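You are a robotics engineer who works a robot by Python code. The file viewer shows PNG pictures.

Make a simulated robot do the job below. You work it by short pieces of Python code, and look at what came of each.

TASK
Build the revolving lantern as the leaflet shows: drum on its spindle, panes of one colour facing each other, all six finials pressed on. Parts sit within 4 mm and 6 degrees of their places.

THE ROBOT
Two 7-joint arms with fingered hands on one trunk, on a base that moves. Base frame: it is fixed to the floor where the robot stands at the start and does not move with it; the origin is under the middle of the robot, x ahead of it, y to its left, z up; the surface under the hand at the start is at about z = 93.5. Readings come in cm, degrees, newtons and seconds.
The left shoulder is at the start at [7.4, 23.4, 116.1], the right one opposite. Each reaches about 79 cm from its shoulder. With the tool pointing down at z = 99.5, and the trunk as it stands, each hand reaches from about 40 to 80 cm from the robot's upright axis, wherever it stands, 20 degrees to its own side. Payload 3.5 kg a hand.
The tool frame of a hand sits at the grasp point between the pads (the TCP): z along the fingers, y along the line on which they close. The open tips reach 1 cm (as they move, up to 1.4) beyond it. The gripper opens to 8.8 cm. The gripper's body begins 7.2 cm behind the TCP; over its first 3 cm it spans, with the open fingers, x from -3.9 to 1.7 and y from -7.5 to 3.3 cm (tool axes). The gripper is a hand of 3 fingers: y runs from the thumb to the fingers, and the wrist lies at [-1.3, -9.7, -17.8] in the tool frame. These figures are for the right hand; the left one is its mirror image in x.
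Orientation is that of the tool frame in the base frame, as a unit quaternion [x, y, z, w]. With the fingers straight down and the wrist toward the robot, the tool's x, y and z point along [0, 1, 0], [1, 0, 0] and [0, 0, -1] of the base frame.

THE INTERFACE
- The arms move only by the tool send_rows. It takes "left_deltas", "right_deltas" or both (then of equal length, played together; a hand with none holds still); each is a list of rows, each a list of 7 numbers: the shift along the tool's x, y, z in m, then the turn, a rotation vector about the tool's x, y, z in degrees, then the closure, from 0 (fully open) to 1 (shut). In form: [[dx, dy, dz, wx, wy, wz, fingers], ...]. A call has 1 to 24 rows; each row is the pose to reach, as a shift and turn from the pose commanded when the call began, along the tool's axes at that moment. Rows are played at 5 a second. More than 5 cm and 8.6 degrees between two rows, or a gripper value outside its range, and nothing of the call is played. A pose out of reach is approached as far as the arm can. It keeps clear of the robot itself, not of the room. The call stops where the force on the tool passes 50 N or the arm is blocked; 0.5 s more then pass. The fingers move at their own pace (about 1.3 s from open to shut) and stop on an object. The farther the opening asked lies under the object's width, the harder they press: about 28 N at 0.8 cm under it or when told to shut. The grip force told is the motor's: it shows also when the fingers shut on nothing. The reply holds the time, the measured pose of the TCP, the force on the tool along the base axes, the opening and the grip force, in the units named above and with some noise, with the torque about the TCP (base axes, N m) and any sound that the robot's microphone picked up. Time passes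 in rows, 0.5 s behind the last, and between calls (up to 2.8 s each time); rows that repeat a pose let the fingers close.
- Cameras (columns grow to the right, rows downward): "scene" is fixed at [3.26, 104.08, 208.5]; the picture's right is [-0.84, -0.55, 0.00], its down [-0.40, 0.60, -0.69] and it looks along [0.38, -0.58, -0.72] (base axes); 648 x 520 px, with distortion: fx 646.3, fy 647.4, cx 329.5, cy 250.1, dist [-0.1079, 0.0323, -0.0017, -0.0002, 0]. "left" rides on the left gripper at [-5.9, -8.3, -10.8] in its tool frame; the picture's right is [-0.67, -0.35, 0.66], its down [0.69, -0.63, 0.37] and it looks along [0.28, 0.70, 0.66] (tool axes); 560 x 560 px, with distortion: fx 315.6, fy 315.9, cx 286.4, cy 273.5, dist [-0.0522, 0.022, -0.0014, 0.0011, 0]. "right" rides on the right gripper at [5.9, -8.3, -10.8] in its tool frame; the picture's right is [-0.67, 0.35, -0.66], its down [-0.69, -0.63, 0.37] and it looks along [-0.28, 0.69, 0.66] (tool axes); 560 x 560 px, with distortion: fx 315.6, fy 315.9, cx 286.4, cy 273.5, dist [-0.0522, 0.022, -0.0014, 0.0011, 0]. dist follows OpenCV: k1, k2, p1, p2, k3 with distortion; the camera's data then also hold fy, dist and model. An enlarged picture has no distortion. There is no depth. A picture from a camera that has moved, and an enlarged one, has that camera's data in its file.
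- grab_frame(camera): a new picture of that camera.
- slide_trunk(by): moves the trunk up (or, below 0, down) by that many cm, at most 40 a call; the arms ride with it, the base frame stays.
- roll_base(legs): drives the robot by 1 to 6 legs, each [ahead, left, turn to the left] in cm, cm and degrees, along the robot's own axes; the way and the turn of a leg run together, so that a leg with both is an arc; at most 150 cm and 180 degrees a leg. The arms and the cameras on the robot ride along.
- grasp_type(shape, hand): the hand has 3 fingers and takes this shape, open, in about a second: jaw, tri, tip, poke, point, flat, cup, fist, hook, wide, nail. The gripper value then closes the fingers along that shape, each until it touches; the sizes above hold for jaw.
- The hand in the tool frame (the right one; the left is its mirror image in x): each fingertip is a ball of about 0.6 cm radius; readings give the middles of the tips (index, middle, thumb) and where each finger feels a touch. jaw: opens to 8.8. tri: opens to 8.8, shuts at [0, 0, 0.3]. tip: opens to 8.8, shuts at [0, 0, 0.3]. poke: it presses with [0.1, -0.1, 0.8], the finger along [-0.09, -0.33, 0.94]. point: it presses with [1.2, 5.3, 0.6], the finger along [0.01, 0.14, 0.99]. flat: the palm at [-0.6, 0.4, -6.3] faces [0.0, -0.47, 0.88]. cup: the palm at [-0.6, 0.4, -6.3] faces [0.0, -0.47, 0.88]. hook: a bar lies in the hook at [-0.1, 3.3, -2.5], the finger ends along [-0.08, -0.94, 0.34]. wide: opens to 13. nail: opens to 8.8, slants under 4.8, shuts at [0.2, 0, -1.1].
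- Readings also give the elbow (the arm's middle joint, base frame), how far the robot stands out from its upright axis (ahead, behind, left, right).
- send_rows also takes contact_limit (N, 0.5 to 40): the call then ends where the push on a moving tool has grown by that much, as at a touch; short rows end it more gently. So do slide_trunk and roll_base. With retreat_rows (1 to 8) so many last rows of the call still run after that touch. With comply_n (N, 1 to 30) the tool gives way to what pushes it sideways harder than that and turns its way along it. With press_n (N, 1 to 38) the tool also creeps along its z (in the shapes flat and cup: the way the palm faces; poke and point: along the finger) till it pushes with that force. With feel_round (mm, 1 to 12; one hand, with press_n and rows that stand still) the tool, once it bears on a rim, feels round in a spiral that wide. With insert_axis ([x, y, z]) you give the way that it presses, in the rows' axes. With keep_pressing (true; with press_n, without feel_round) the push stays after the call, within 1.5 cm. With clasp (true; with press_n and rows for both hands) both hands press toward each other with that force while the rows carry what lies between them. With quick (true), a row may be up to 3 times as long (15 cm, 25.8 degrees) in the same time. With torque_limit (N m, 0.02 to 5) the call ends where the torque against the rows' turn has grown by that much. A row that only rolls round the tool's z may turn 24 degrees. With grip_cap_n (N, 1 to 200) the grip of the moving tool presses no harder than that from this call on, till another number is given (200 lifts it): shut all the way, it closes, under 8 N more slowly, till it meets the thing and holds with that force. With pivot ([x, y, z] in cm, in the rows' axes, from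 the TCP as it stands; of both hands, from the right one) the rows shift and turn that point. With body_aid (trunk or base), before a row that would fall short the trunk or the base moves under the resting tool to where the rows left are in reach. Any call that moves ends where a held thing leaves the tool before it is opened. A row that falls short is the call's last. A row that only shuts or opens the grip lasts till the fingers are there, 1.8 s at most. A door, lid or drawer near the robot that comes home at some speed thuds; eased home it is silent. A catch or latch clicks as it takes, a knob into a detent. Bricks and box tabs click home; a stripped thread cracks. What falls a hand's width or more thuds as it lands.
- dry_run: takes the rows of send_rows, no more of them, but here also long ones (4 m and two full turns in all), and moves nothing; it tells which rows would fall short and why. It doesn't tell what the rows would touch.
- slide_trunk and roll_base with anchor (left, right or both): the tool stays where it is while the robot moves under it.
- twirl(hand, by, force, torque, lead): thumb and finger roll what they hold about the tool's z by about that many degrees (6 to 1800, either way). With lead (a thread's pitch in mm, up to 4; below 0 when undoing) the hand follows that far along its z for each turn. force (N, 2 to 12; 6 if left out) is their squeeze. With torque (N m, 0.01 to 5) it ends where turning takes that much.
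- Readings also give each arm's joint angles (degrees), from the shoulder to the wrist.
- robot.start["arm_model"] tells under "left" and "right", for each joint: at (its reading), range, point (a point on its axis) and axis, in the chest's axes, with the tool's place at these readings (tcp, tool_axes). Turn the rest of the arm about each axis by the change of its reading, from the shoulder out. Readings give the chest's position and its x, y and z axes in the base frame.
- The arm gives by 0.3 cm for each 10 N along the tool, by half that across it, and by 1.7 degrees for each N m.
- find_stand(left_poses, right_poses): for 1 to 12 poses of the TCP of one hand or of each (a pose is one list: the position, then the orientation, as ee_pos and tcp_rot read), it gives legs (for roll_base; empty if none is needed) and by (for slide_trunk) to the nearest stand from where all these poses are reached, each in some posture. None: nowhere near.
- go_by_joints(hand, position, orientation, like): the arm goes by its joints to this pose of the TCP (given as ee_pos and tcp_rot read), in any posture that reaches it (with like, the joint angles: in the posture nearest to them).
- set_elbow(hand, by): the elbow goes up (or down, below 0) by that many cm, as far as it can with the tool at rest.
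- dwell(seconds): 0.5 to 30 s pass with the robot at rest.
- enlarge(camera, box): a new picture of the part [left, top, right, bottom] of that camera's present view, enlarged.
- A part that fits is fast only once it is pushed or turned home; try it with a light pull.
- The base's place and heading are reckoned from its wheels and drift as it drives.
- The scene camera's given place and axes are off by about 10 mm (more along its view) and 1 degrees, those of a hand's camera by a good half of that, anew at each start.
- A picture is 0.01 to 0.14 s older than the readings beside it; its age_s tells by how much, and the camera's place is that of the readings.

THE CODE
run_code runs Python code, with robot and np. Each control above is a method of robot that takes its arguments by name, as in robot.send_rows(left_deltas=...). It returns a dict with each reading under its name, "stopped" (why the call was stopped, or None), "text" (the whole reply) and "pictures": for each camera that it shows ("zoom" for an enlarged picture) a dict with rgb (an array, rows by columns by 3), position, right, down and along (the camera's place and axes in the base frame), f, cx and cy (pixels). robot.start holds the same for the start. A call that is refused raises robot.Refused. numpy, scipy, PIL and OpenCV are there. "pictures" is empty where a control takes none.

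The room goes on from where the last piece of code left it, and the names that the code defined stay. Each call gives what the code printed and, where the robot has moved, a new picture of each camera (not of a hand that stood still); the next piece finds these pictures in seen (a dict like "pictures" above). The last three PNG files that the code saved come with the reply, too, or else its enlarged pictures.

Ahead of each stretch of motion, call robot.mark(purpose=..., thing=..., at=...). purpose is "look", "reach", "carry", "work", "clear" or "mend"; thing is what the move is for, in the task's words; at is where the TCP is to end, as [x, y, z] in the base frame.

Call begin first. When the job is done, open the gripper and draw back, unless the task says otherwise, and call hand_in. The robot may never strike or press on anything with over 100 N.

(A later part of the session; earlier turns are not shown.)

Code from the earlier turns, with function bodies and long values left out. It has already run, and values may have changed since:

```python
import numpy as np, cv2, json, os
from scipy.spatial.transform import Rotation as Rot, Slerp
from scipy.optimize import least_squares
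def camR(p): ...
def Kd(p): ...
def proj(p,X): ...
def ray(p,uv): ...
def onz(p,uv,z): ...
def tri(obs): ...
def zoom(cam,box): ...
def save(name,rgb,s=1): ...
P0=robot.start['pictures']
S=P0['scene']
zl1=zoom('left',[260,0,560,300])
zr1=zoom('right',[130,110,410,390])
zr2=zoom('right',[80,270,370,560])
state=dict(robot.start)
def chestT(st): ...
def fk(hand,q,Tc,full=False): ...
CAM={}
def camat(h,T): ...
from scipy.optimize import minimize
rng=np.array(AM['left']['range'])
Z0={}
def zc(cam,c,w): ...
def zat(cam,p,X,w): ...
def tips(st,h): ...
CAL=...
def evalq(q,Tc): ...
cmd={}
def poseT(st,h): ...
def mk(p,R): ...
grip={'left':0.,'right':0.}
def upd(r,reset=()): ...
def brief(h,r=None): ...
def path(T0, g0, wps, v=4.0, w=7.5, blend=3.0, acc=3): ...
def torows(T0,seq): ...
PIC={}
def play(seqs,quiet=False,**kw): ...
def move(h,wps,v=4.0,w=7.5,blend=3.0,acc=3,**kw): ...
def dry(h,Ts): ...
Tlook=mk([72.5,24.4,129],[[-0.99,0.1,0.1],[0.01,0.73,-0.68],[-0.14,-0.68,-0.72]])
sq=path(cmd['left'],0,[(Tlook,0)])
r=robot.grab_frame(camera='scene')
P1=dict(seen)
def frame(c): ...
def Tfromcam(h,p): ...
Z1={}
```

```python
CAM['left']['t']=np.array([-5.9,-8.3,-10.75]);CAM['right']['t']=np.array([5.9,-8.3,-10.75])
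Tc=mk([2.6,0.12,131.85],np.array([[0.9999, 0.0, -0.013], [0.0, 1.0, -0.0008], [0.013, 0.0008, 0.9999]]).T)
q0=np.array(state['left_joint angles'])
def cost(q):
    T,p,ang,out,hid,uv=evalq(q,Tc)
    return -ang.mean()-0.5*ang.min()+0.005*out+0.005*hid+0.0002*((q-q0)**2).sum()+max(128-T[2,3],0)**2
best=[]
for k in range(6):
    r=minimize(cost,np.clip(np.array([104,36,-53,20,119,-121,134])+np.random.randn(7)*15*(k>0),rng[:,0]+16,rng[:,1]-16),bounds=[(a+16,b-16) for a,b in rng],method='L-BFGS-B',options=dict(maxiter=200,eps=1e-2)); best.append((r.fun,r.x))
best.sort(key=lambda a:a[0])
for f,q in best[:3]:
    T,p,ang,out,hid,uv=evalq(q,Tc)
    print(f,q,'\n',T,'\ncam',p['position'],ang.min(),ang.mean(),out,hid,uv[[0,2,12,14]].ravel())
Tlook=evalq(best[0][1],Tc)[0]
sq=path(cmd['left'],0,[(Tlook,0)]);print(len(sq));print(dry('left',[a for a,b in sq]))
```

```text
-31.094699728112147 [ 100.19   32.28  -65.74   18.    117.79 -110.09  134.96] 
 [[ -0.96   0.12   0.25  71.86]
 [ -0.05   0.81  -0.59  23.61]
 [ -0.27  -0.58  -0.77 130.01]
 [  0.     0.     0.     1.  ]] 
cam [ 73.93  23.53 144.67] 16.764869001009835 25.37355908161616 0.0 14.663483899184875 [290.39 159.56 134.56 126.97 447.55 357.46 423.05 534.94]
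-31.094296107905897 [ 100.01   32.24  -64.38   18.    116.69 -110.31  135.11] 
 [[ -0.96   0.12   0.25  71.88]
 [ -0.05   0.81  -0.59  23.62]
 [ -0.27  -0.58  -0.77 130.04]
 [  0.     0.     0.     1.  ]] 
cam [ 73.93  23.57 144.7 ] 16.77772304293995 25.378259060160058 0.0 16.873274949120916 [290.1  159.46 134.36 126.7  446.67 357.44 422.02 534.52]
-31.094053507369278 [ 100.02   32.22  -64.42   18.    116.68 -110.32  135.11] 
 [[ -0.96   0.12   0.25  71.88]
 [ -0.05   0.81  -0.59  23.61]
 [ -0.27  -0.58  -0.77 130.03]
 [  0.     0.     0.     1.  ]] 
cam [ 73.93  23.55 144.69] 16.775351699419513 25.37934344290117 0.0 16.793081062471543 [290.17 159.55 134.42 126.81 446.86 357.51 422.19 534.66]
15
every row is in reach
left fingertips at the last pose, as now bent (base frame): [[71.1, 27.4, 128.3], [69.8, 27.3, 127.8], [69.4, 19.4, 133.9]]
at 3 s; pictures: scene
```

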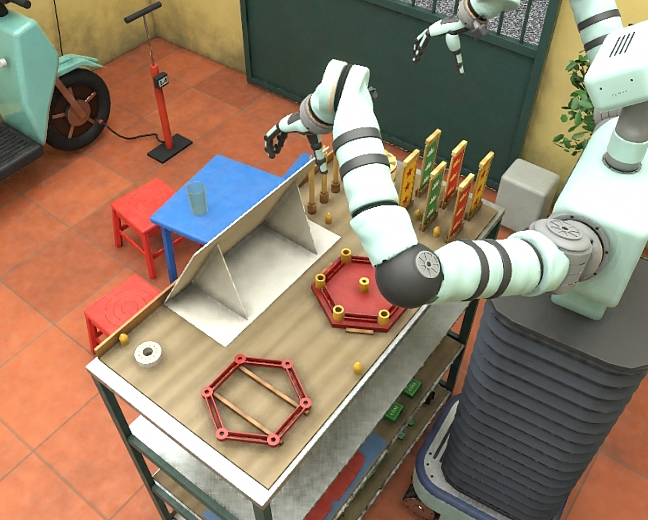

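```python
robot.mark(purpose='look',thing='leaflet',at=Tlook[:3,3].tolist())
r=move('left',[Tlook]);print(r['text'])
```

```text
left t 7.5 pos [69.94, 23.44, 131.19] err [0. 0. 0.] 0.0 F [-0.1, 0.3, -0.3] M [0.01, -0.02, -0.03] open 8.77 gf 0.0 q [99.9, 45.6, -74.7, 44.4, 126.5, -108.2, 147.3] stop None
time: 7.5
left_ee_pos: [69.94, 23.44, 131.19]
left_tcp_rot: [0.024, 0.94, -0.309, 0.141]
left_force: [-0.1, 0.3, -0.3]
left_ft_torque: [0.01, -0.02, -0.03]
left_opening: 8.77
left_grip_force: 0.0
left_shape: jaw
left_fingertips: [[-0.54, 4.9, 0.18], [0.94, 4.96, 0.24], [0.0, -5.0, 0.11]]
left_joint angles: [99.9, 45.6, -74.7, 44.4, 126.5, -108.2, 147.3]
left_elbow: [35.68, 32.72, 142.85]
right_ee_pos: [44.99, -7.75, 142.22]
right_tcp_rot: [0.707, 0.708, 0.001, -0.001]
right_force: [0.1, -0.3, -0.4]
right_ft_torque: [0.03, 0.02, -0.03]
right_opening: 8.76
right_grip_force: 0.0
right_shape: jaw
right_fingertips: [[0.5, 4.9, 0.17], [-0.84, 4.96, 0.31], [0.0, -5.02, 0.08]]
right_joint angles: [130.6, 60.6, -82.5, 108.0, -112.7, 103.1, -136.3]
right_elbow: [26.06, -36.26, 155.6]
left joints allow a turn about the tool's z of: [150.0, -10.0]
trunk travel left (down, up): [-39.4, 6.0]
robot x, y, heading: [5.1, -0.03, 0.2]
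stands out: [67.6, 25.0, 39.3, 42.3]
chest position: [2.75, -0.1, 131.99]
chest axes: [[0.9999, 0.0012, -0.0133], [-0.0012, 1.0, -0.0002], [0.0133, 0.0003, 0.9999]]
at 7 s; pictures: scene, right, left
```

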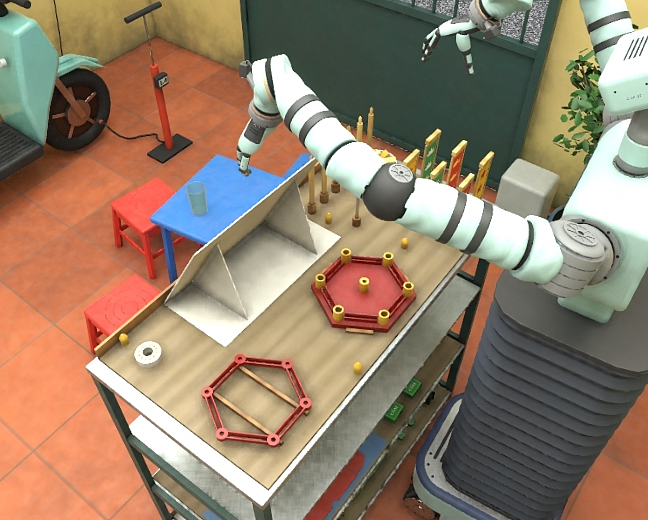

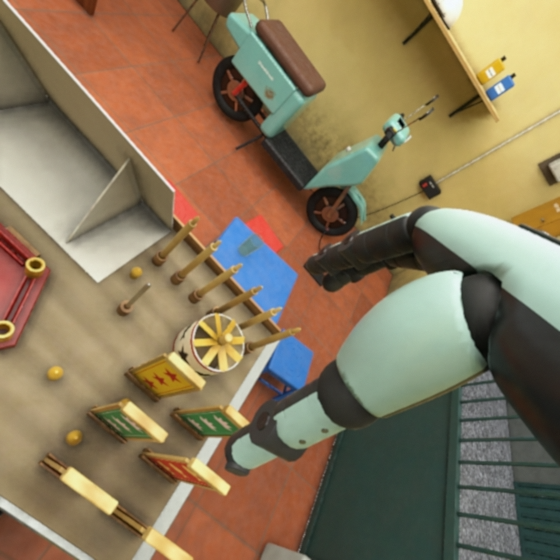

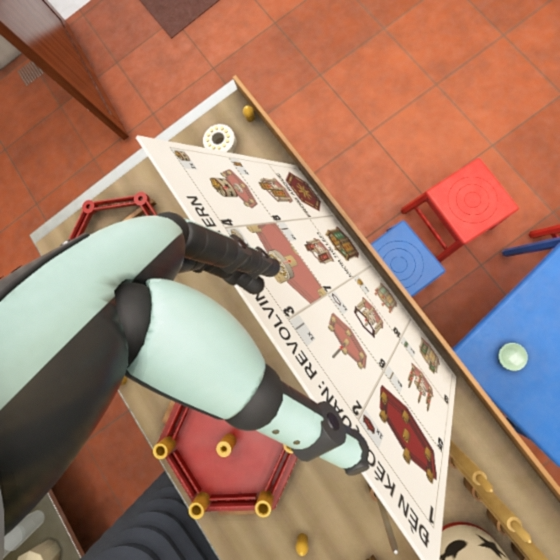

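```python
P2=dict(seen);st2=dict(state)
pL=P2['left']
a=onz(pL,[[295,165],[456,375]],94.0); b=onz(pL,[[138,137]],119.6); print(a,b)
ex=(a[0]-a[1]);Wc=np.linalg.norm(ex);ex/=Wc; ey=a[0]-b[0]; ey-=ex*(ey@ex); Hc=np.linalg.norm(ey); ey/=Hc; O=a[1]-ey*Hc
print(Wc,Hc,O,ex,ey)
sc=45
gx,gy=np.meshgrid(np.arange(-1,Wc+1,1/sc),np.arange(-1,Hc+1,1/sc))
G=O+gx[...,None]*ex+gy[...,None]*ey
mos=np.zeros(gx.shape+(3,),np.uint8); bestd=np.full(gx.shape,1e9)
pts=proj(pL,G[::40,::40].reshape(-1,3))
tiles=[]
for cx in range(175,470,75):
    for cy in range(165,560,75):
        if (np.abs(pts-[cx,cy]).max(1)<40).any():
            z=zc('left',(cx,cy),94); tiles.append(z)
            Y=(G-z['position'])@camR(z).T; u=(Y[...,0]/Y[...,2]*z['f']+z['cx']).astype(np.float32); v=(Y[...,1]/Y[...,2]*z['f']+z['cy']).astype(np.float32)
            d=np.maximum(abs(u-280),abs(v-280)); m=(d<279)&(d<bestd)
            im=cv2.remap(z['rgb'],u,v,cv2.INTER_CUBIC); mos[m]=im[m]; bestd[m]=d[m]
print(len(tiles),mos.shape)
save('leaf.png',mos,0.75)
H_,W_=mos.shape[:2]
save('leafL.png',mos[H_//2:,:W_//2+60]);save('leafR.png',mos[H_//2:,W_//2-60:])
```

```text
[[84.25 45.1  94.  ]
 [80.73  2.49 94.  ]] [[ 68.93  46.82 119.6 ]]
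42.75917255907089 29.87838209873269 [ 65.37   3.76 119.6 ] [0.08 1.   0.  ] [ 0.51 -0.04 -0.86]
16 (1435, 2015, 3)
at 7 s; pictures: leaf.png, leafL.png, leafR.png
```

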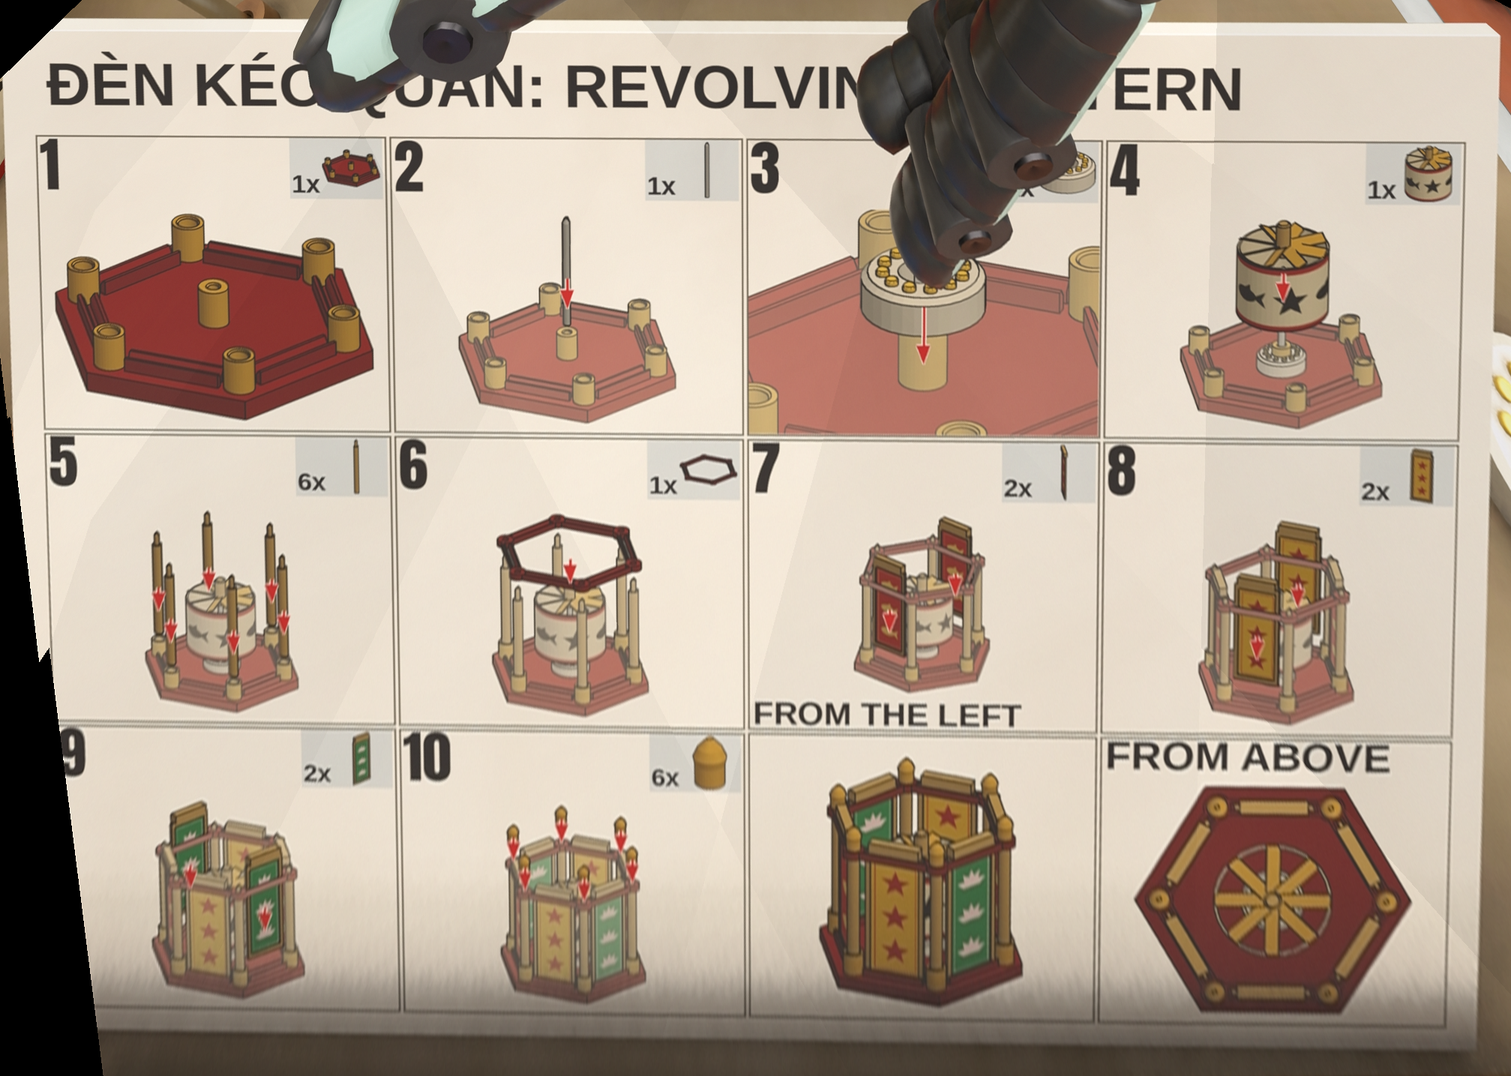

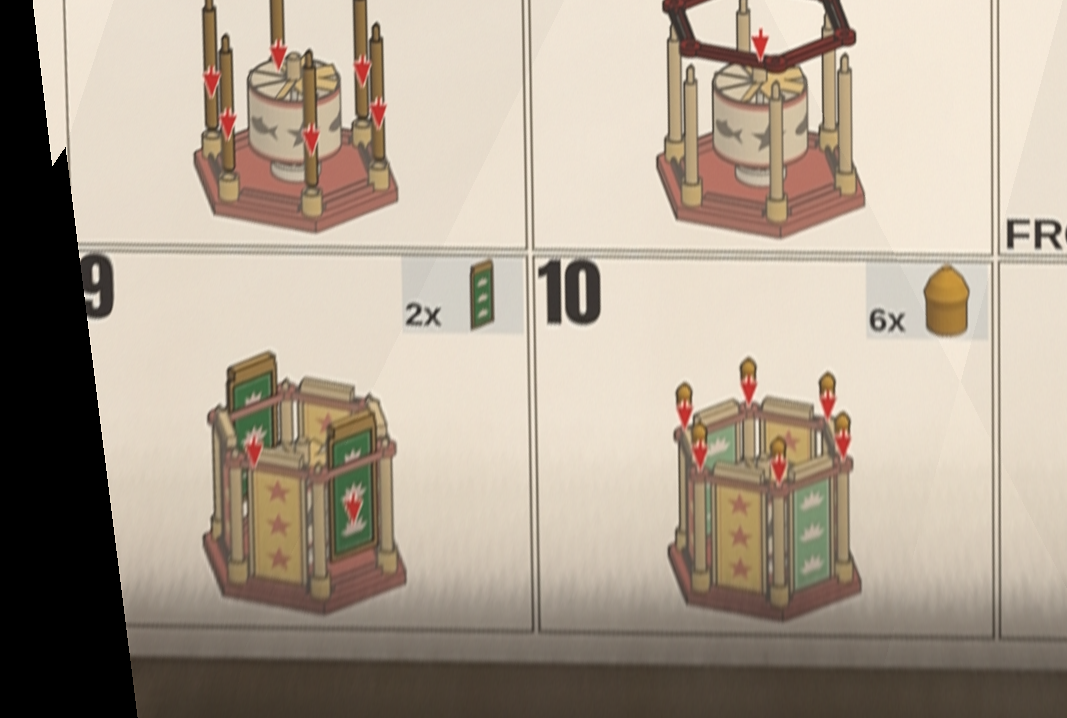

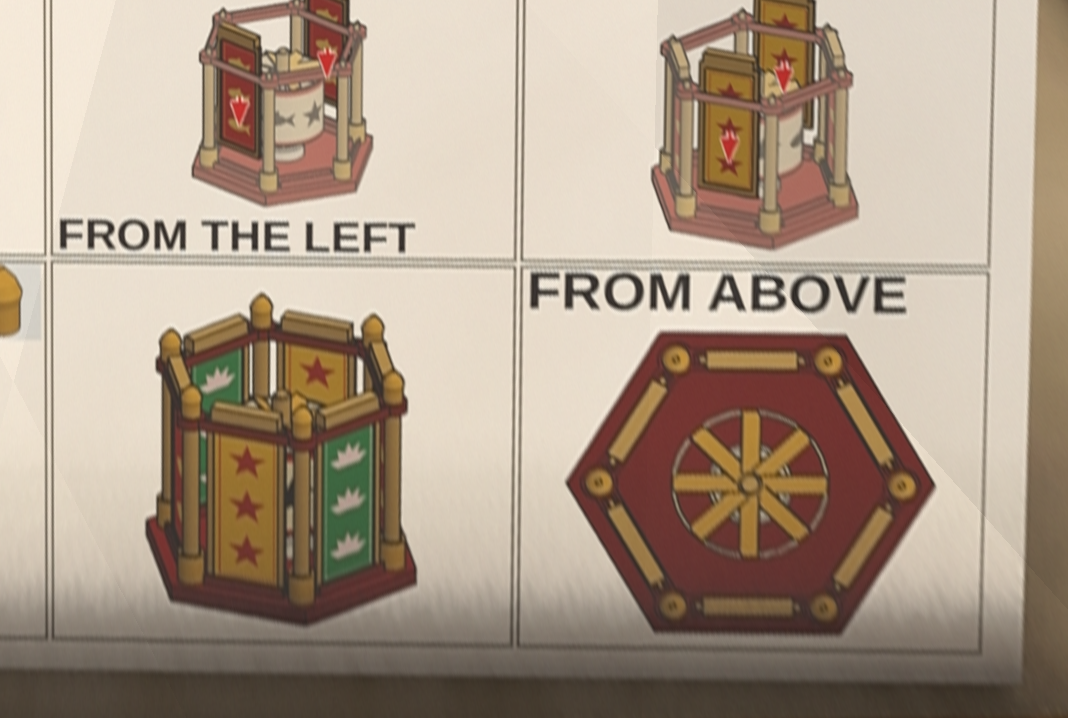

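```python
Z2={}
Z2['sbase']=zc('scene',(364,290),125)
Z2['lbase']=zc('left',(222,465),160)
Z2['rbase']=zc('right',(70,310),150)
```

```text
at 7 s; pictures: 046_zoom.png, 047_zoom.png, 048_zoom.png
```

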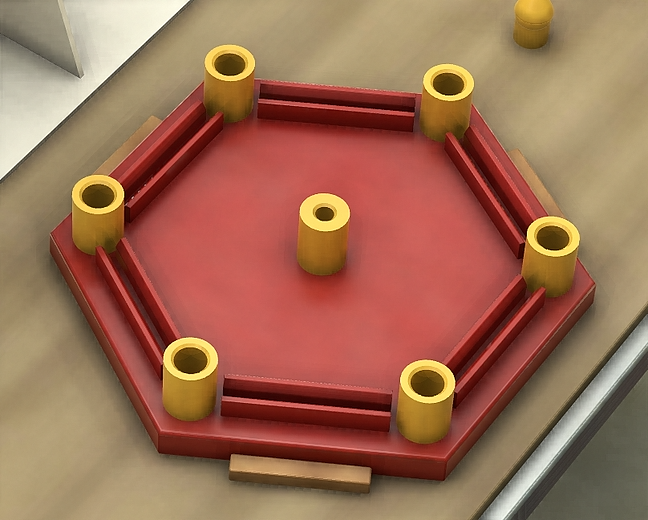

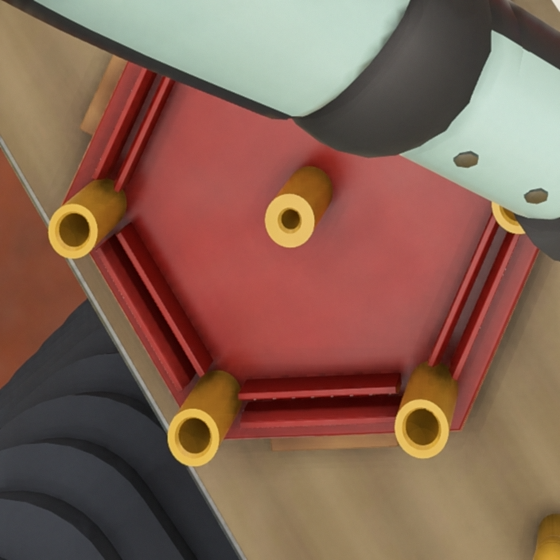

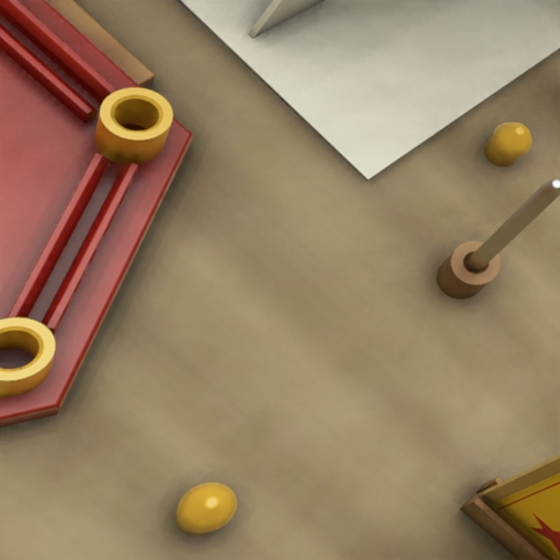

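```python
Z2['sspin']=zc('scene',(345,195),110)
Z2['rposts']=zc('right',(210,295),200)
Z2['rpanes']=zc('right',(145,450),220)
```

```text
at 7 s; pictures: 049_zoom.png, 050_zoom.png, 051_zoom.png
```

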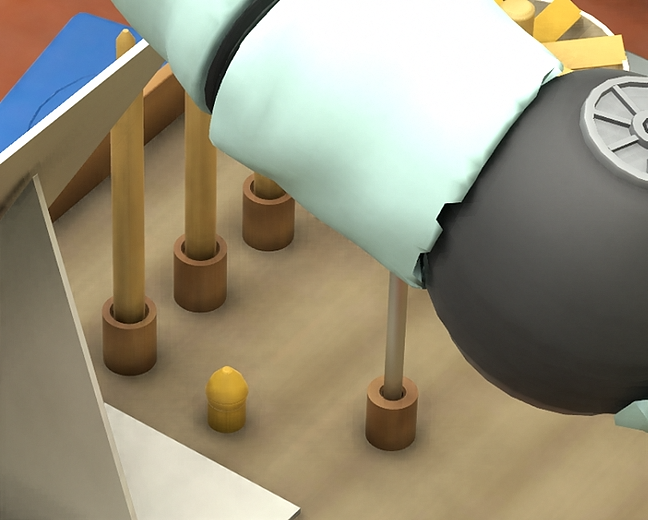

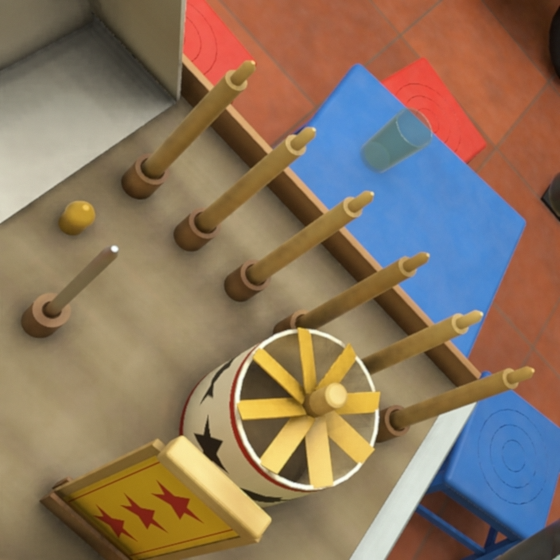

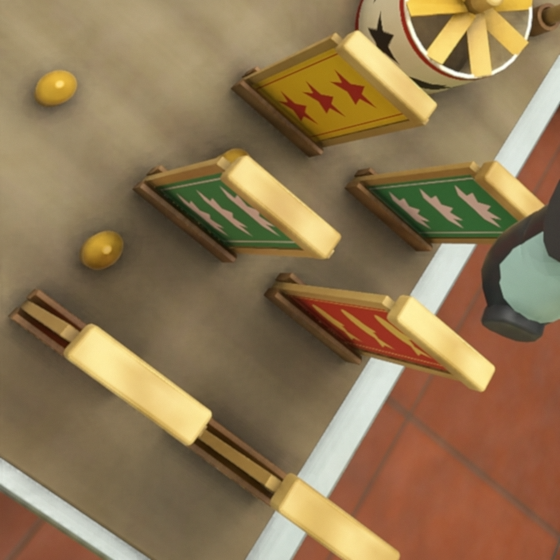

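```python
Z2['lled']=zc('left',(225,118),94)
Z2['lring']=zc('left',(115,210),110)
Z2['lspin']=zc('left',(410,500),260)
```

```text
at 7 s; pictures: 052_zoom.png, 053_zoom.png, 054_zoom.png
```

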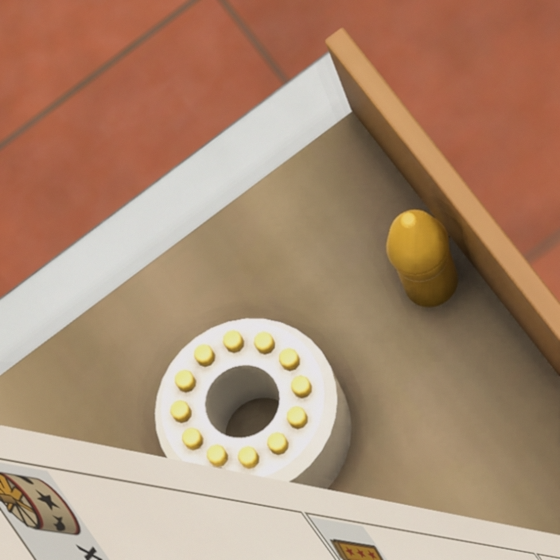

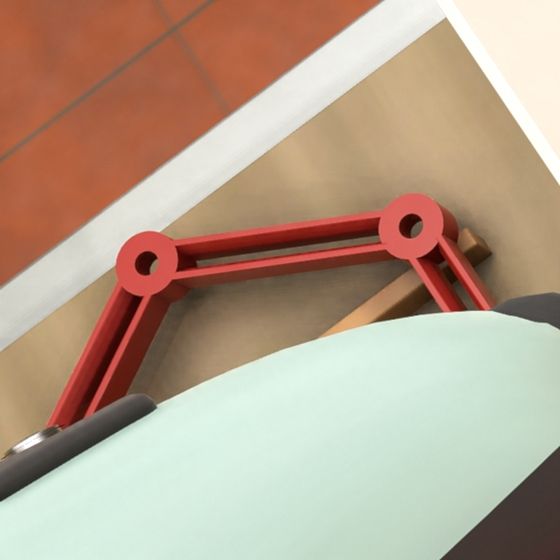

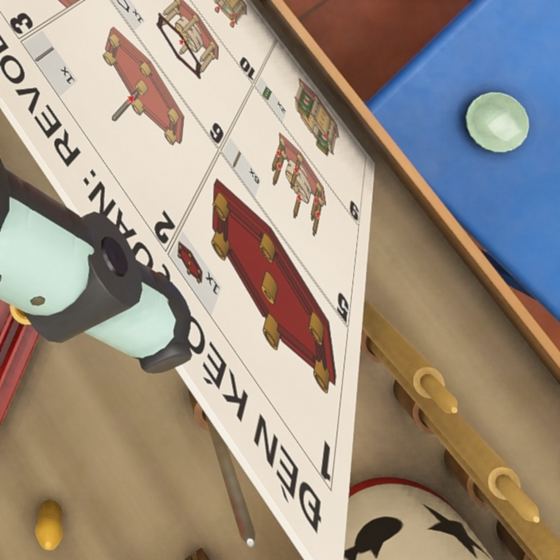

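```python
Z2['spanes']=zc('scene',(440,185),150)
Z2['slh']=zc('scene',(255,140),100)
Z2['srh']=zc('scene',(452,45),100)
for h,k in [('left','slh'),('right','srh')]: print(proj(Z2[k],tips(state,h)))
```

```text
[[331.09 394.58]
 [369.15 421.92]
 [521.95 137.09]]
[[231.15 328.1 ]
 [247.33 314.11]
 [521.08 406.44]]
at 7 s; pictures: 055_zoom.png, 056_zoom.png, 057_zoom.png
```

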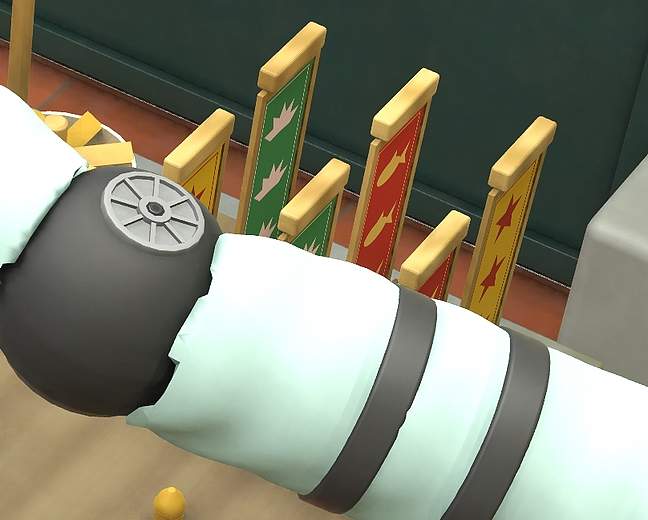

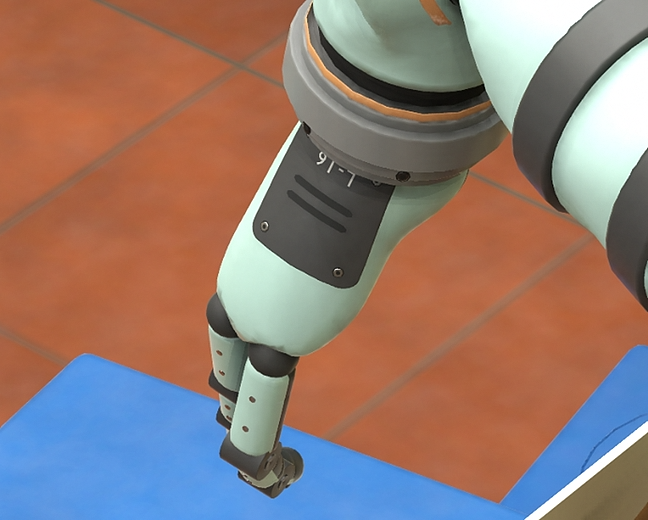

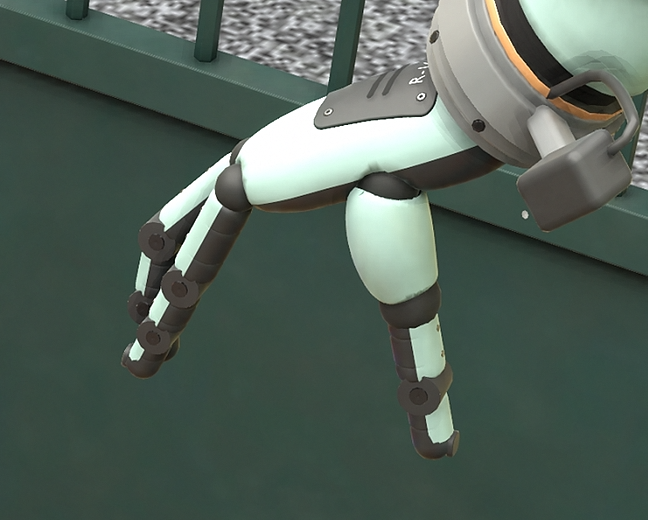

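```python
from scipy.ndimage import map_coordinates, gaussian_filter
def circ(c,r,n=72,ax=None):
    t=np.linspace(0,2*np.pi,n,endpoint=False)
    if ax is None: e1,e2=np.array([1.,0,0]),np.array([0,1.,0])
    else:
        ax=np.array(ax)/np.linalg.norm(ax); e1=np.cross([0,1.,0],ax);e1/=np.linalg.norm(e1);e2=np.cross(ax,e1)
    return np.array(c)+r*(np.cos(t)[:,None]*e1+np.sin(t)[:,None]*e2)
def fitcirc(p,uv,z,r,win=5,n=72):
    im=gaussian_filter(p['rgb'].astype(float),(0.8,0.8,0)); c=onz(p,[uv],z)[0]; H,W=im.shape[:2]
    for w in [win,max(win/2,2),2]:
        q=proj(p,circ(c,r,n)); tg=np.roll(q,-1,0)-np.roll(q,1,0); nm=np.c_[tg[:,1],-tg[:,0]]; nm/=np.linalg.norm(nm,axis=1)[:,None]
        s=np.arange(-w-.5,w+.51,0.25); pp=q[:,None]+nm[:,None]*s[None,:,None]
        val=np.stack([map_coordinates(im[...,k],[pp[...,1],pp[...,0]],order=1,mode='nearest') for k in range(3)],-1)
        g=np.linalg.norm(val[:,4:]-val[:,:-4],axis=-1); k=g.argmax(1); e=q+nm*s[2:-2][k][:,None]
        ok=(g.max(1)>5)&(q[:,0]>3)&(q[:,0]<W-3)&(q[:,1]>3)&(q[:,1]<H-3)
        f=lambda x:((proj(p,circ([x[0],x[1],z],x[2],n))-e)*nm).sum(1)[ok]
        o=least_squares(f,[c[0],c[1],r],loss='cauchy',f_scale=0.4); c=np.array([o.x[0],o.x[1],z]); r=o.x[2]
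    return proj(p,c)[0],r,float(np.median(abs(o.fun)))
OBS=[] # (name, cam, epoch, pic, uv, sigma in original px)
def add(name,cam,ep,p,uv,sig=2.0,cf=None):
    if cf:
        uv2,r,res=fitcirc(p,uv,*cf); print(name,cam,ep,np.array(uv),uv2,round(r,3),round(res,2)); uv=uv2; sig=0.7
    OBS.append((name,cam,ep,p,np.array(uv,float),sig))
for n,uv in dict(A=(230,62),B=(97.5,193),C=(190.5,357),D=(427.5,379),E=(553,235),F=(448,81.5),O=(324.5,212.5)).items(): add(n,'scene',0,Z2['sbase'],uv,cf=(98,1.1))
for n,uv in dict(D=(74,229),E=(194.5,436.5),F=(422,428),O=(290,219)).items(): add(n,'left',2,Z2['lbase'],uv,cf=(98,1.1))
for n,uv in dict(A=(136,113),F=(12,350)).items(): add(n,'right',2,Z2['rbase'],uv,cf=(98,1.1))
add('B','left',0,zl1,(382,507),cf=(98,1.1)); add('A','left',0,zl1,(549,387),cf=(98,1.1)); add('C','left',0,P0['left'],(483,365),cf=(98,1.1,3))
for n,uv in dict(B=(22,116),A=(87,185),F=(54,254)).items(): add(n,'right',0,P0['right'],uv,cf=(98,1.1,3))
for n,uv in dict(R1=(248,61),R2=(471,84),R3=(555,268),R4=(402,445),R5=(159,418),R6=(90,219)).items(): add(n,'scene',0,Z0['ring'],uv,cf=(95.7,1.1))
for n,uv in dict(R6=(412,226),R5=(147,263)).items(): add(n,'left',2,Z2['lring'],uv,cf=(95.7,1.1))
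add('LED','scene',0,Z0['led'],(388,270.5),cf=(95.5,1.15));add('LED','left',2,Z2['lled'],(242.5,401),cf=(95.5,1.15))
save('a.png',P0['left']['rgb'][360:,220:400],4)
```

```text
A scene 0 [230  62] [229.41  62.34] 1.15 0.22
B scene 0 [ 97.5 193. ] [ 97.59 193.86] 1.153 0.02
C scene 0 [190.5 357. ] [190.16 358.24] 1.155 0.24
D scene 0 [427.5 379. ] [427.27 380.9 ] 1.153 0.24
E scene 0 [553 235] [552.78 235.83] 1.151 0.22
F scene 0 [448.   81.5] [448.17  81.84] 1.151 0.23
O scene 0 [324.5 212.5] [324.33 211.68] 1.104 0.21
D left 2 [ 74 229] [ 72.34 230.79] 1.181 0.01
E left 2 [194.5 436.5] [192.83 437.07] 1.173 0.22
F left 2 [422 428] [421.09 428.27] 1.173 0.2
O left 2 [290 219] [289.2  220.18] 1.129 0.22
A right 2 [136 113] [136.59 113.09] 1.188 0.03
F right 2 [ 12 350] [ 12.   348.45] 1.186 0.22
B left 0 [382 507] [380.19 504.83] 1.185 0.24
A left 0 [549 387] [545.31 390.9 ] 0.924 0.51
C left 0 [483 365] [482.8  365.14] 0.942 0.54
B right 0 [ 22 116] [ 24.68 116.01] 0.923 0.57
A right 0 [ 87 185] [ 85.08 182.71] 0.945 0.38
F right 0 [ 54 254] [ 52.28 253.23] 0.948 0.41
R1 scene 0 [248  61] [247.45  61.12] 1.205 0.25
R2 scene 0 [471  84] [469.8   83.83] 1.203 0.22
R3 scene 0 [555 268] [554.63 268.28] 1.204 0.21
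R4 scene 0 [402 445] [401.86 444.74] 1.203 0.2
R5 scene 0 [159 418] [158.25 417.61] 1.204 0.23
R6 scene 0 [ 90 219] [ 89.71 218.77] 1.206 0.24
R6 left 2 [412 226] [410.51 225.81] 1.237 0.19
R5 left 2 [147 263] [146.27 263.06] 1.235 0.23
LED scene 0 [388.  270.5] [387.89 269.79] 1.139 0.23
LED left 2 [242.5 401. ] [241.79 400.95] 1.156 0.22
at 7 s; pictures: a.png
```

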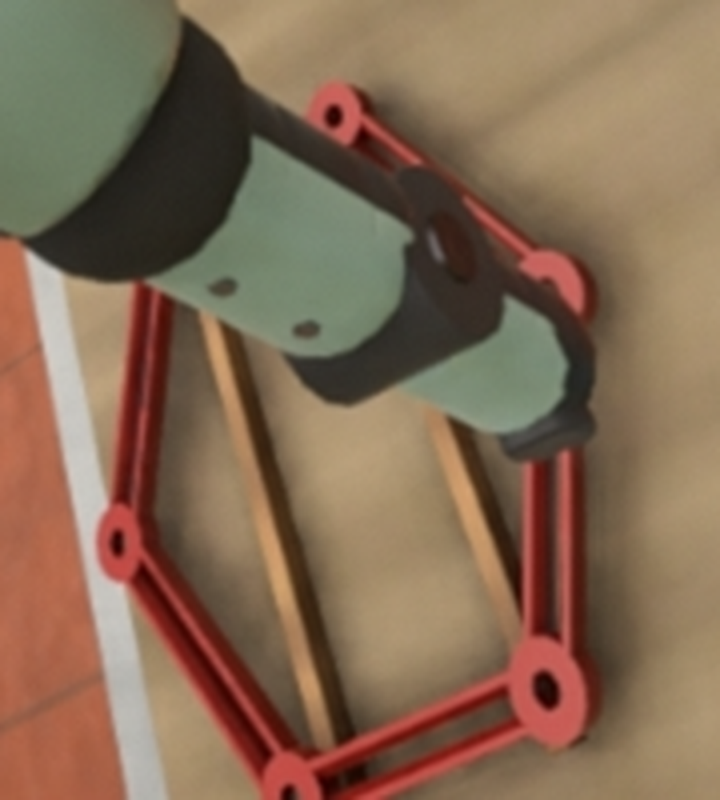

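```python
OBS=[o for o in OBS if not (o[2]==0 and o[1]!='scene' and not (o[0]=='B' and o[1]=='left'))]
add('A','left',0,zl1,(549,387),cf=(98,1.19,3)); add('C','left',0,P0['left'],(483,365),cf=(98,1.19,1.5))
for n,uv in dict(B=(22,116),A=(87,185),F=(54,254)).items(): add(n,'right',0,P0['right'],uv,cf=(98,1.19,1.5))
for n,uv in dict(R6=(303.1,388.4),R5=(249.1,495.1),R2=(355.9,531.1)).items(): add(n,'left',0,P0['left'],uv,0.7)
add('f1','scene',0,Z0['led'],(184,137),3);add('f1','left',2,Z2['lled'],(408,219),3)
add('sp','right',2,Z2['rposts'],(114.5,249),1.5);add('sp','right',2,Z2['rbase'],(556,184),1.5);add('sp','left',2,Z2['lspin'],(250,542),1.5);add('sp','right',0,zr1,(193,199),1.5)
for i,uv in enumerate([(139,266),(200,215),(260,167),(317,121),(373,75),(427,32)]): add('p%d'%(i+1),'scene',0,Z0['posts'],uv)
for i,uv in enumerate([(253,62),(313,129),(372,194),(428,255),(481,314),(532,369)]): add('p%d'%(i+1),'right',2,Z2['rposts'],uv)
for i,uv in {1:(293,57),2:(339,118),3:(385,175),4:(428,230),6:(506,332)}.items(): add('p%d'%i,'right',0,zr1,uv)
add('p1','left',2,Z2['lspin'],(455,410));add('p2','left',2,Z2['lspin'],(535,518))
add('st','scene',0,Z2['sspin'],(299,508));add('st','right',2,Z2['rbase'],(369,179));add('st','right',0,zr1,(47,218))
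add('sh','scene',0,Z2['sspin'],(392,391));add('sh','right',2,Z2['rbase'],(477,261));add('sh','right',0,zr1,(116,273))
add('f2','scene',0,Z2['sspin'],(228,370),3);add('f2','right',2,Z2['rbase'],(519,130),3)
add('f3','scene',0,Z2['spanes'],(171,490),3);add('f3','right',2,Z2['rbase'],(212,502),3);add('f3','right',0,zr2,(68,81),3)
add('dr','scene',0,Z0['posts'],(455,248));add('dr','right',2,Z2['rposts'],(335,395.5));add('dr','right',0,zr1,(351,346))
KN=[(p,uv,X,0) for p,uv,X in CAL]
t2=tips(st2,'right');KN+=[(Z2['srh'],(141,359),t2[0],2),(Z2['srh'],(436,441),t2[2],2)]
COR={'scene':np.zeros(6),'left':np.zeros(6),'right':np.zeros(6)};EP={0:np.zeros(3),2:np.zeros(3)}
def epT(e): 
    R=Rot.from_euler('z',e[2],degrees=True).as_matrix(); return R,np.array([e[0],e[1],0])
def fix(p,cam,ep=None,cor=None,eps=None):
    c=(cor or COR)[cam]; R=camR(p); q=dict(p); pos=p['position']+c[3:]@R; R=Rot.from_rotvec(np.radians(c[:3])).as_matrix()@R
    if cam!='scene' and ep is not None:
        Re,te=epT((eps or EP)[ep]); pos=Re@pos+te; R=R@Re.T
    q.update(position=pos,right=R[0],down=R[1],along=R[2]); return q
def hexpts(x): 
    a=np.radians(x[4]+60*np.arange(6)); return np.c_[x[0]+x[3]*np.cos(a),x[1]+x[3]*np.sin(a),np.full(6,x[2])]
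names=sorted({o[0] for o in OBS}); free=[n for n in names if n not in list('ABCDEF')+['R%d'%i for i in range(1,7)]]
X0={n:tri([(o[3],o[4]) for o in OBS if o[0]==n])[0] for n in free}
def unpack(x):
    cor={'scene':x[0:6],'left':x[6:12],'right':x[12:18]};eps={0:x[18:21],2:np.zeros(3)}
    X=dict(zip('BCDEFA',hexpts(x[21:26])));X.update(zip(['R6','R5','R4','R3','R2','R1'],hexpts(x[26:31])))
    X.update(zip(free,x[31:].reshape(-1,3)));return cor,eps,X
def res(x,show=False):
    cor,eps,X=unpack(x);r=[]
    for n,cam,ep,p,uv,sig in OBS:
        q=fix(p,cam,ep,cor,eps);d=np.linalg.norm(X[n]-q['position']);e=(proj(q,X[n])[0]-uv)
        s=np.hypot(sig,(0.04 if cam!='scene' else 0.02)*p['f']/d); r+=list(e/s)
        if show and np.linalg.norm(e/s)>1.5: print(n,cam,ep,e,e*d/p['f'])
    for p,uv,Xk,ep in KN:
        Re,te=epT(eps[ep]);e=proj(fix(p,'scene',None,cor),Re@Xk+te)[0]-uv;r+=list(e/5)
        if show: print('tip',e)
    r+=list(x[0:3]/1)+list(x[3:6]/[1,1,2])+list(x[6:9]/.6)+list(x[9:12]/.6)+list(x[12:15]/.6)+list(x[15:18]/.6)+list(x[18:21]/[.2,.2,.3])
    r+=list((X['O'][:2]-x[21:23])/0.02)+[(X['p%d'%i][2]-X['p1'][2])/0.03 for i in range(2,7)]
    return np.array(r)
x0=np.r_[np.zeros(21),49.5,19.3,98,10,28,52.6,55.6,95.7,10,28,np.concatenate([X0[n] for n in free])]
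o=least_squares(res,x0,loss='soft_l1');xs=o.x;res(xs,True)
COR,EP,X=unpack(xs);sd=np.sqrt(np.diag(np.linalg.inv(o.jac.T@o.jac)))
print(COR,EP,xs[21:31],sd[:31],sep='\n');print(X)
```

```text
A left 0 [549 387] [545.54 386.28] 1.186 0.15
C left 0 [483 365] [482.82 365.13] 0.943 0.5
B right 0 [ 22 116] [ 21.87 114.68] 1.198 0.26
A right 0 [ 87 185] [ 87.66 183.32] 1.211 0.22
F right 0 [ 54 254] [ 52.43 253.35] 0.948 0.4
C left 0 [-2.79 -0.71] [-0.32 -0.08]
F right 0 [ 1.19 -1.19] [ 0.15 -0.15]
R6 left 0 [-45.71  32.42] [-7.8   5.53]
R2 left 0 [  0.36 -98.08] [  0.05 -13.43]
f3 right 0 [ 4.99 -1.86] [ 0.35 -0.13]
tip [-3.73 -1.3 ]
tip [-3.24 -0.22]
tip [-3.02 -3.47]
tip [2.37 0.02]
tip [-1.64 -2.5 ]
tip [1.97 1.46]
tip [-3.14 -0.83]
{'scene': array([ 0.24, -1.39, -0.44, -0.52, -1.82,  0.57]), 'left': array([ 0.34, -0.2 , -0.2 , -0.29, -0.3 ,  0.14]), 'right': array([ 0.03,  0.95,  0.14, -0.07, -0.27,  0.52])}
{0: array([ 0.01, -0.14,  0.04]), 2: array([0., 0., 0.])}
[47.33 17.28 99.09  9.97 25.54 51.19 53.46 96.85  9.97 25.5 ]
[0.13 0.17 0.12 0.44 0.3  0.35 0.14 0.14 0.18 0.19 0.13 0.14 0.27 0.29 0.2  0.26 0.29 0.28 0.1  0.13 0.11 0.1  0.17 0.29 0.04 0.19 0.13 0.13 0.3  0.04 0.19]
{'B': array([56.33, 21.58, 99.09]), 'C': array([48.11, 27.22, 99.09]), 'D': array([39.12, 22.92, 99.09]), 'E': array([38.34, 12.98, 99.09]), 'F': array([46.56,  7.34, 99.09]), 'A': array([55.55, 11.64, 99.09]), 'R6': array([60.19, 57.75, 96.85]), 'R5': array([51.97, 63.39, 96.85]), 'R4': array([42.98, 59.1 , 96.85]), 'R3': array([42.2 , 49.17, 96.85]), 'R2': array([50.41, 43.52, 96.85]), 'R1': array([59.41, 47.81, 96.85]), 'LED': array([77.04, 56.87, 96.47]), 'O': array([47.34, 17.28, 99.29]), 'dr': array([ 63.55, -17.25, 106.17]), 'f1': array([84.01, 57.05, 97.52]), 'f2': array([66.74,  1.38, 97.62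]), 'f3': array([46.36, -1.25, 97.49]), 'p1': array([ 72.55,   0.27, 112.75]), 'p2': array([ 72.13,  -4.84, 112.75]), 'p3': array([ 71.73, -10.07, 112.75]), 'p4': array([ 71.33, -15.23, 112.75]), 'p5': array([ 70.92, -20.43, 112.75]), 'p6': array([ 70.48, -25.51, 112.75]), 'sh': array([60.39, -1.75, 97.13]), 'sp': array([ 60.39,  -1.78, 108.06]), 'st': array([61.19,  4.5 , 94.89])}
at 7 s; pictures: none, as the robot has not moved
```

```python
O2=[]
for o_ in OBS:
    n,cam,ep=o_[:3]
    if cam=='left' and ep==0 and n=='R6': n='R1'
    elif cam=='left' and ep==0 and n=='R2': n='R3'
    if (n,cam,ep) in [('C','left',0),('F','right',0),('f3','right',0)]: continue
    O2.append((n,)+o_[1:])
OBS=O2
_res=res
def res2(x,show=False):
    cor,eps,X=unpack(x)
    return np.r_[_res(x,show),(x[24]-10)/0.01,(x[29]-10)/0.01,(X['sp'][:2]-X['sh'][:2])/0.05]
o=least_squares(res2,xs,loss='soft_l1');xs=o.x;res2(xs,True)
COR,EP,X=unpack(xs);sd=np.sqrt(np.diag(np.linalg.inv(o.jac.T@o.jac)))
print(COR,EP,xs[21:31],sd[:31],sep='\n');print(X)
Sf=fix(S,'scene')
print('cart edge',onz(Sf,[[263,505],[504,210],[86,367]],93.5))
for h in ['left','right']: print(h,proj(fix(P2[h],h),tips(st2,h)))
def Rd(yaw,tilt=0,pitch=0,h='right'):
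    # fingers down, wrist behind; yaw about z; tilt about the closing line (camera side up); pitch lifts the fingers forward
    R0=np.array([[0,1,0],[1,0,0],[0,0,-1.]]).T
    s=1 if h=='right' else -1
    return Rot.from_euler('z',yaw,degrees=True).as_matrix()@R0@Rot.from_euler('y',s*tilt,degrees=True).as_matrix()@Rot.from_euler('x',-pitch,degrees=True).as_matrix()
def P7(p,R): return [*map(float,p),*Rot.from_matrix(R).as_quat().tolist()]
print(Rd(0,45,0,'left'),Rd(0,0,20))
for nm,ps in [('lamp',[P7([77,57,95.8],Rd(75,45,0,'left'))]),('lamp+place',[P7([77,57,95.8],Rd(75,45,0,'left')),P7([47.3,17.3,97.5],Rd(30,45,0,'left'))]),('f1',[P7([84,57,96.3],Rd(80,50,0,'left'))])]:
    print(nm,robot.find_stand(left_poses=ps)['text'])
print(robot.find_stand(right_poses=[P7([72.5,0.3,109],Rd(20)),P7([70.5,-25.5,109],Rd(0)),P7([48,27,113],Rd(50))])['text'])
```

```text
tip [-3.17 -2.3 ]
tip [-2.71 -1.31]
tip [-3.19 -4.36]
tip [3.58 0.65]
tip [-0.84 -1.69]
tip [0.78 1.91]
tip [-4.87 -0.29]
{'scene': array([ 0.24, -1.32, -0.38, -0.33, -1.76,  0.39]), 'left': array([ 0.37, -0.28, -0.07, -0.23, -0.31,  0.2 ]), 'right': array([-0.02,  0.81,  0.13, -0.1 , -0.04,  0.57])}
{0: array([-0.07, -0.13,  0.02]), 2: array([0., 0., 0.])}
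[47.36 17.11 98.84 10.   25.61 51.18 53.41 96.59 10.   25.63]
[0.13 0.16 0.11 0.42 0.29 0.2  0.13 0.12 0.17 0.14 0.13 0.12 0.26 0.27 0.19 0.23 0.24 0.23 0.09 0.12 0.1  0.1  0.13 0.15 0.01 0.18 0.12 0.12 0.15 0.01 0.18]
{'B': array([56.38, 21.44, 98.84]), 'C': array([48.13, 27.08, 98.84]), 'D': array([39.11, 22.76, 98.84]), 'E': array([38.34, 12.79, 98.84]), 'F': array([46.59,  7.14, 98.84]), 'A': array([55.61, 11.47, 98.84]), 'R6': array([60.19, 57.73, 96.59]), 'R5': array([51.94, 63.38, 96.59]), 'R4': array([42.93, 59.05, 96.59]), 'R3': array([42.16, 49.08, 96.59]), 'R2': array([50.42, 43.44, 96.59]), 'R1': array([59.43, 47.76, 96.59]), 'LED': array([77.08, 56.88, 96.24]), 'O': array([47.36, 17.11, 99.04]), 'dr': array([ 63.7 , -17.57, 105.86]), 'f1': array([84.07, 57.08, 97.31]), 'f2': array([66.86,  1.17, 97.34]), 'f3': array([46.43, -1.47, 97.31]), 'p1': array([ 72.7 ,   0.06, 112.51]), 'p2': array([ 72.28,  -5.08, 112.51]), 'p3': array([ 71.89, -10.33, 112.51]), 'p4': array([ 71.5 , -15.52, 112.51]), 'p5': array([ 71.08, -20.72, 112.51]), 'p6': array([ 70.64, -25.86, 112.51]), 'sh': array([60.48, -1.99, 96.85]), 'sp': array([ 60.47,  -1.99, 107.8 ]), 'st': array([61.28,  4.29, 94.6 ])}
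cart edge [[ 37.95  69.62  93.5 ]
 [ 30.47 -28.92  93.5 ]
 [ 87.25  66.07  93.5 ]]
left [[270.57 263.7 ]
 [253.98 281.39]
 [349.95 446.99]]
right [[312.94 261.39]
 [326.87 278.24]
 [236.25 445.64]]
[[ 0.    1.    0.  ]
 [ 0.71  0.   -0.71]
 [-0.71  0.   -0.71]] [[ 0.    0.94  0.34]
 [ 1.    0.    0.  ]
 [ 0.    0.34 -0.94]]
lamp legs: [[0.0, 7.5, 0.0]]
by: -30.0
lamp+place legs: [[0.0, 22.5, 0.0]]
by: -30.0
f1 legs: [[0.0, 15.0, 0.0], [0.0, 0.0, -15.0]]
by: -30.0
legs: [[-7.5, 0.0, 0.0], [0.0, 0.0, 60.0]]
by: 0.0
at 7 s; pictures: scene
```

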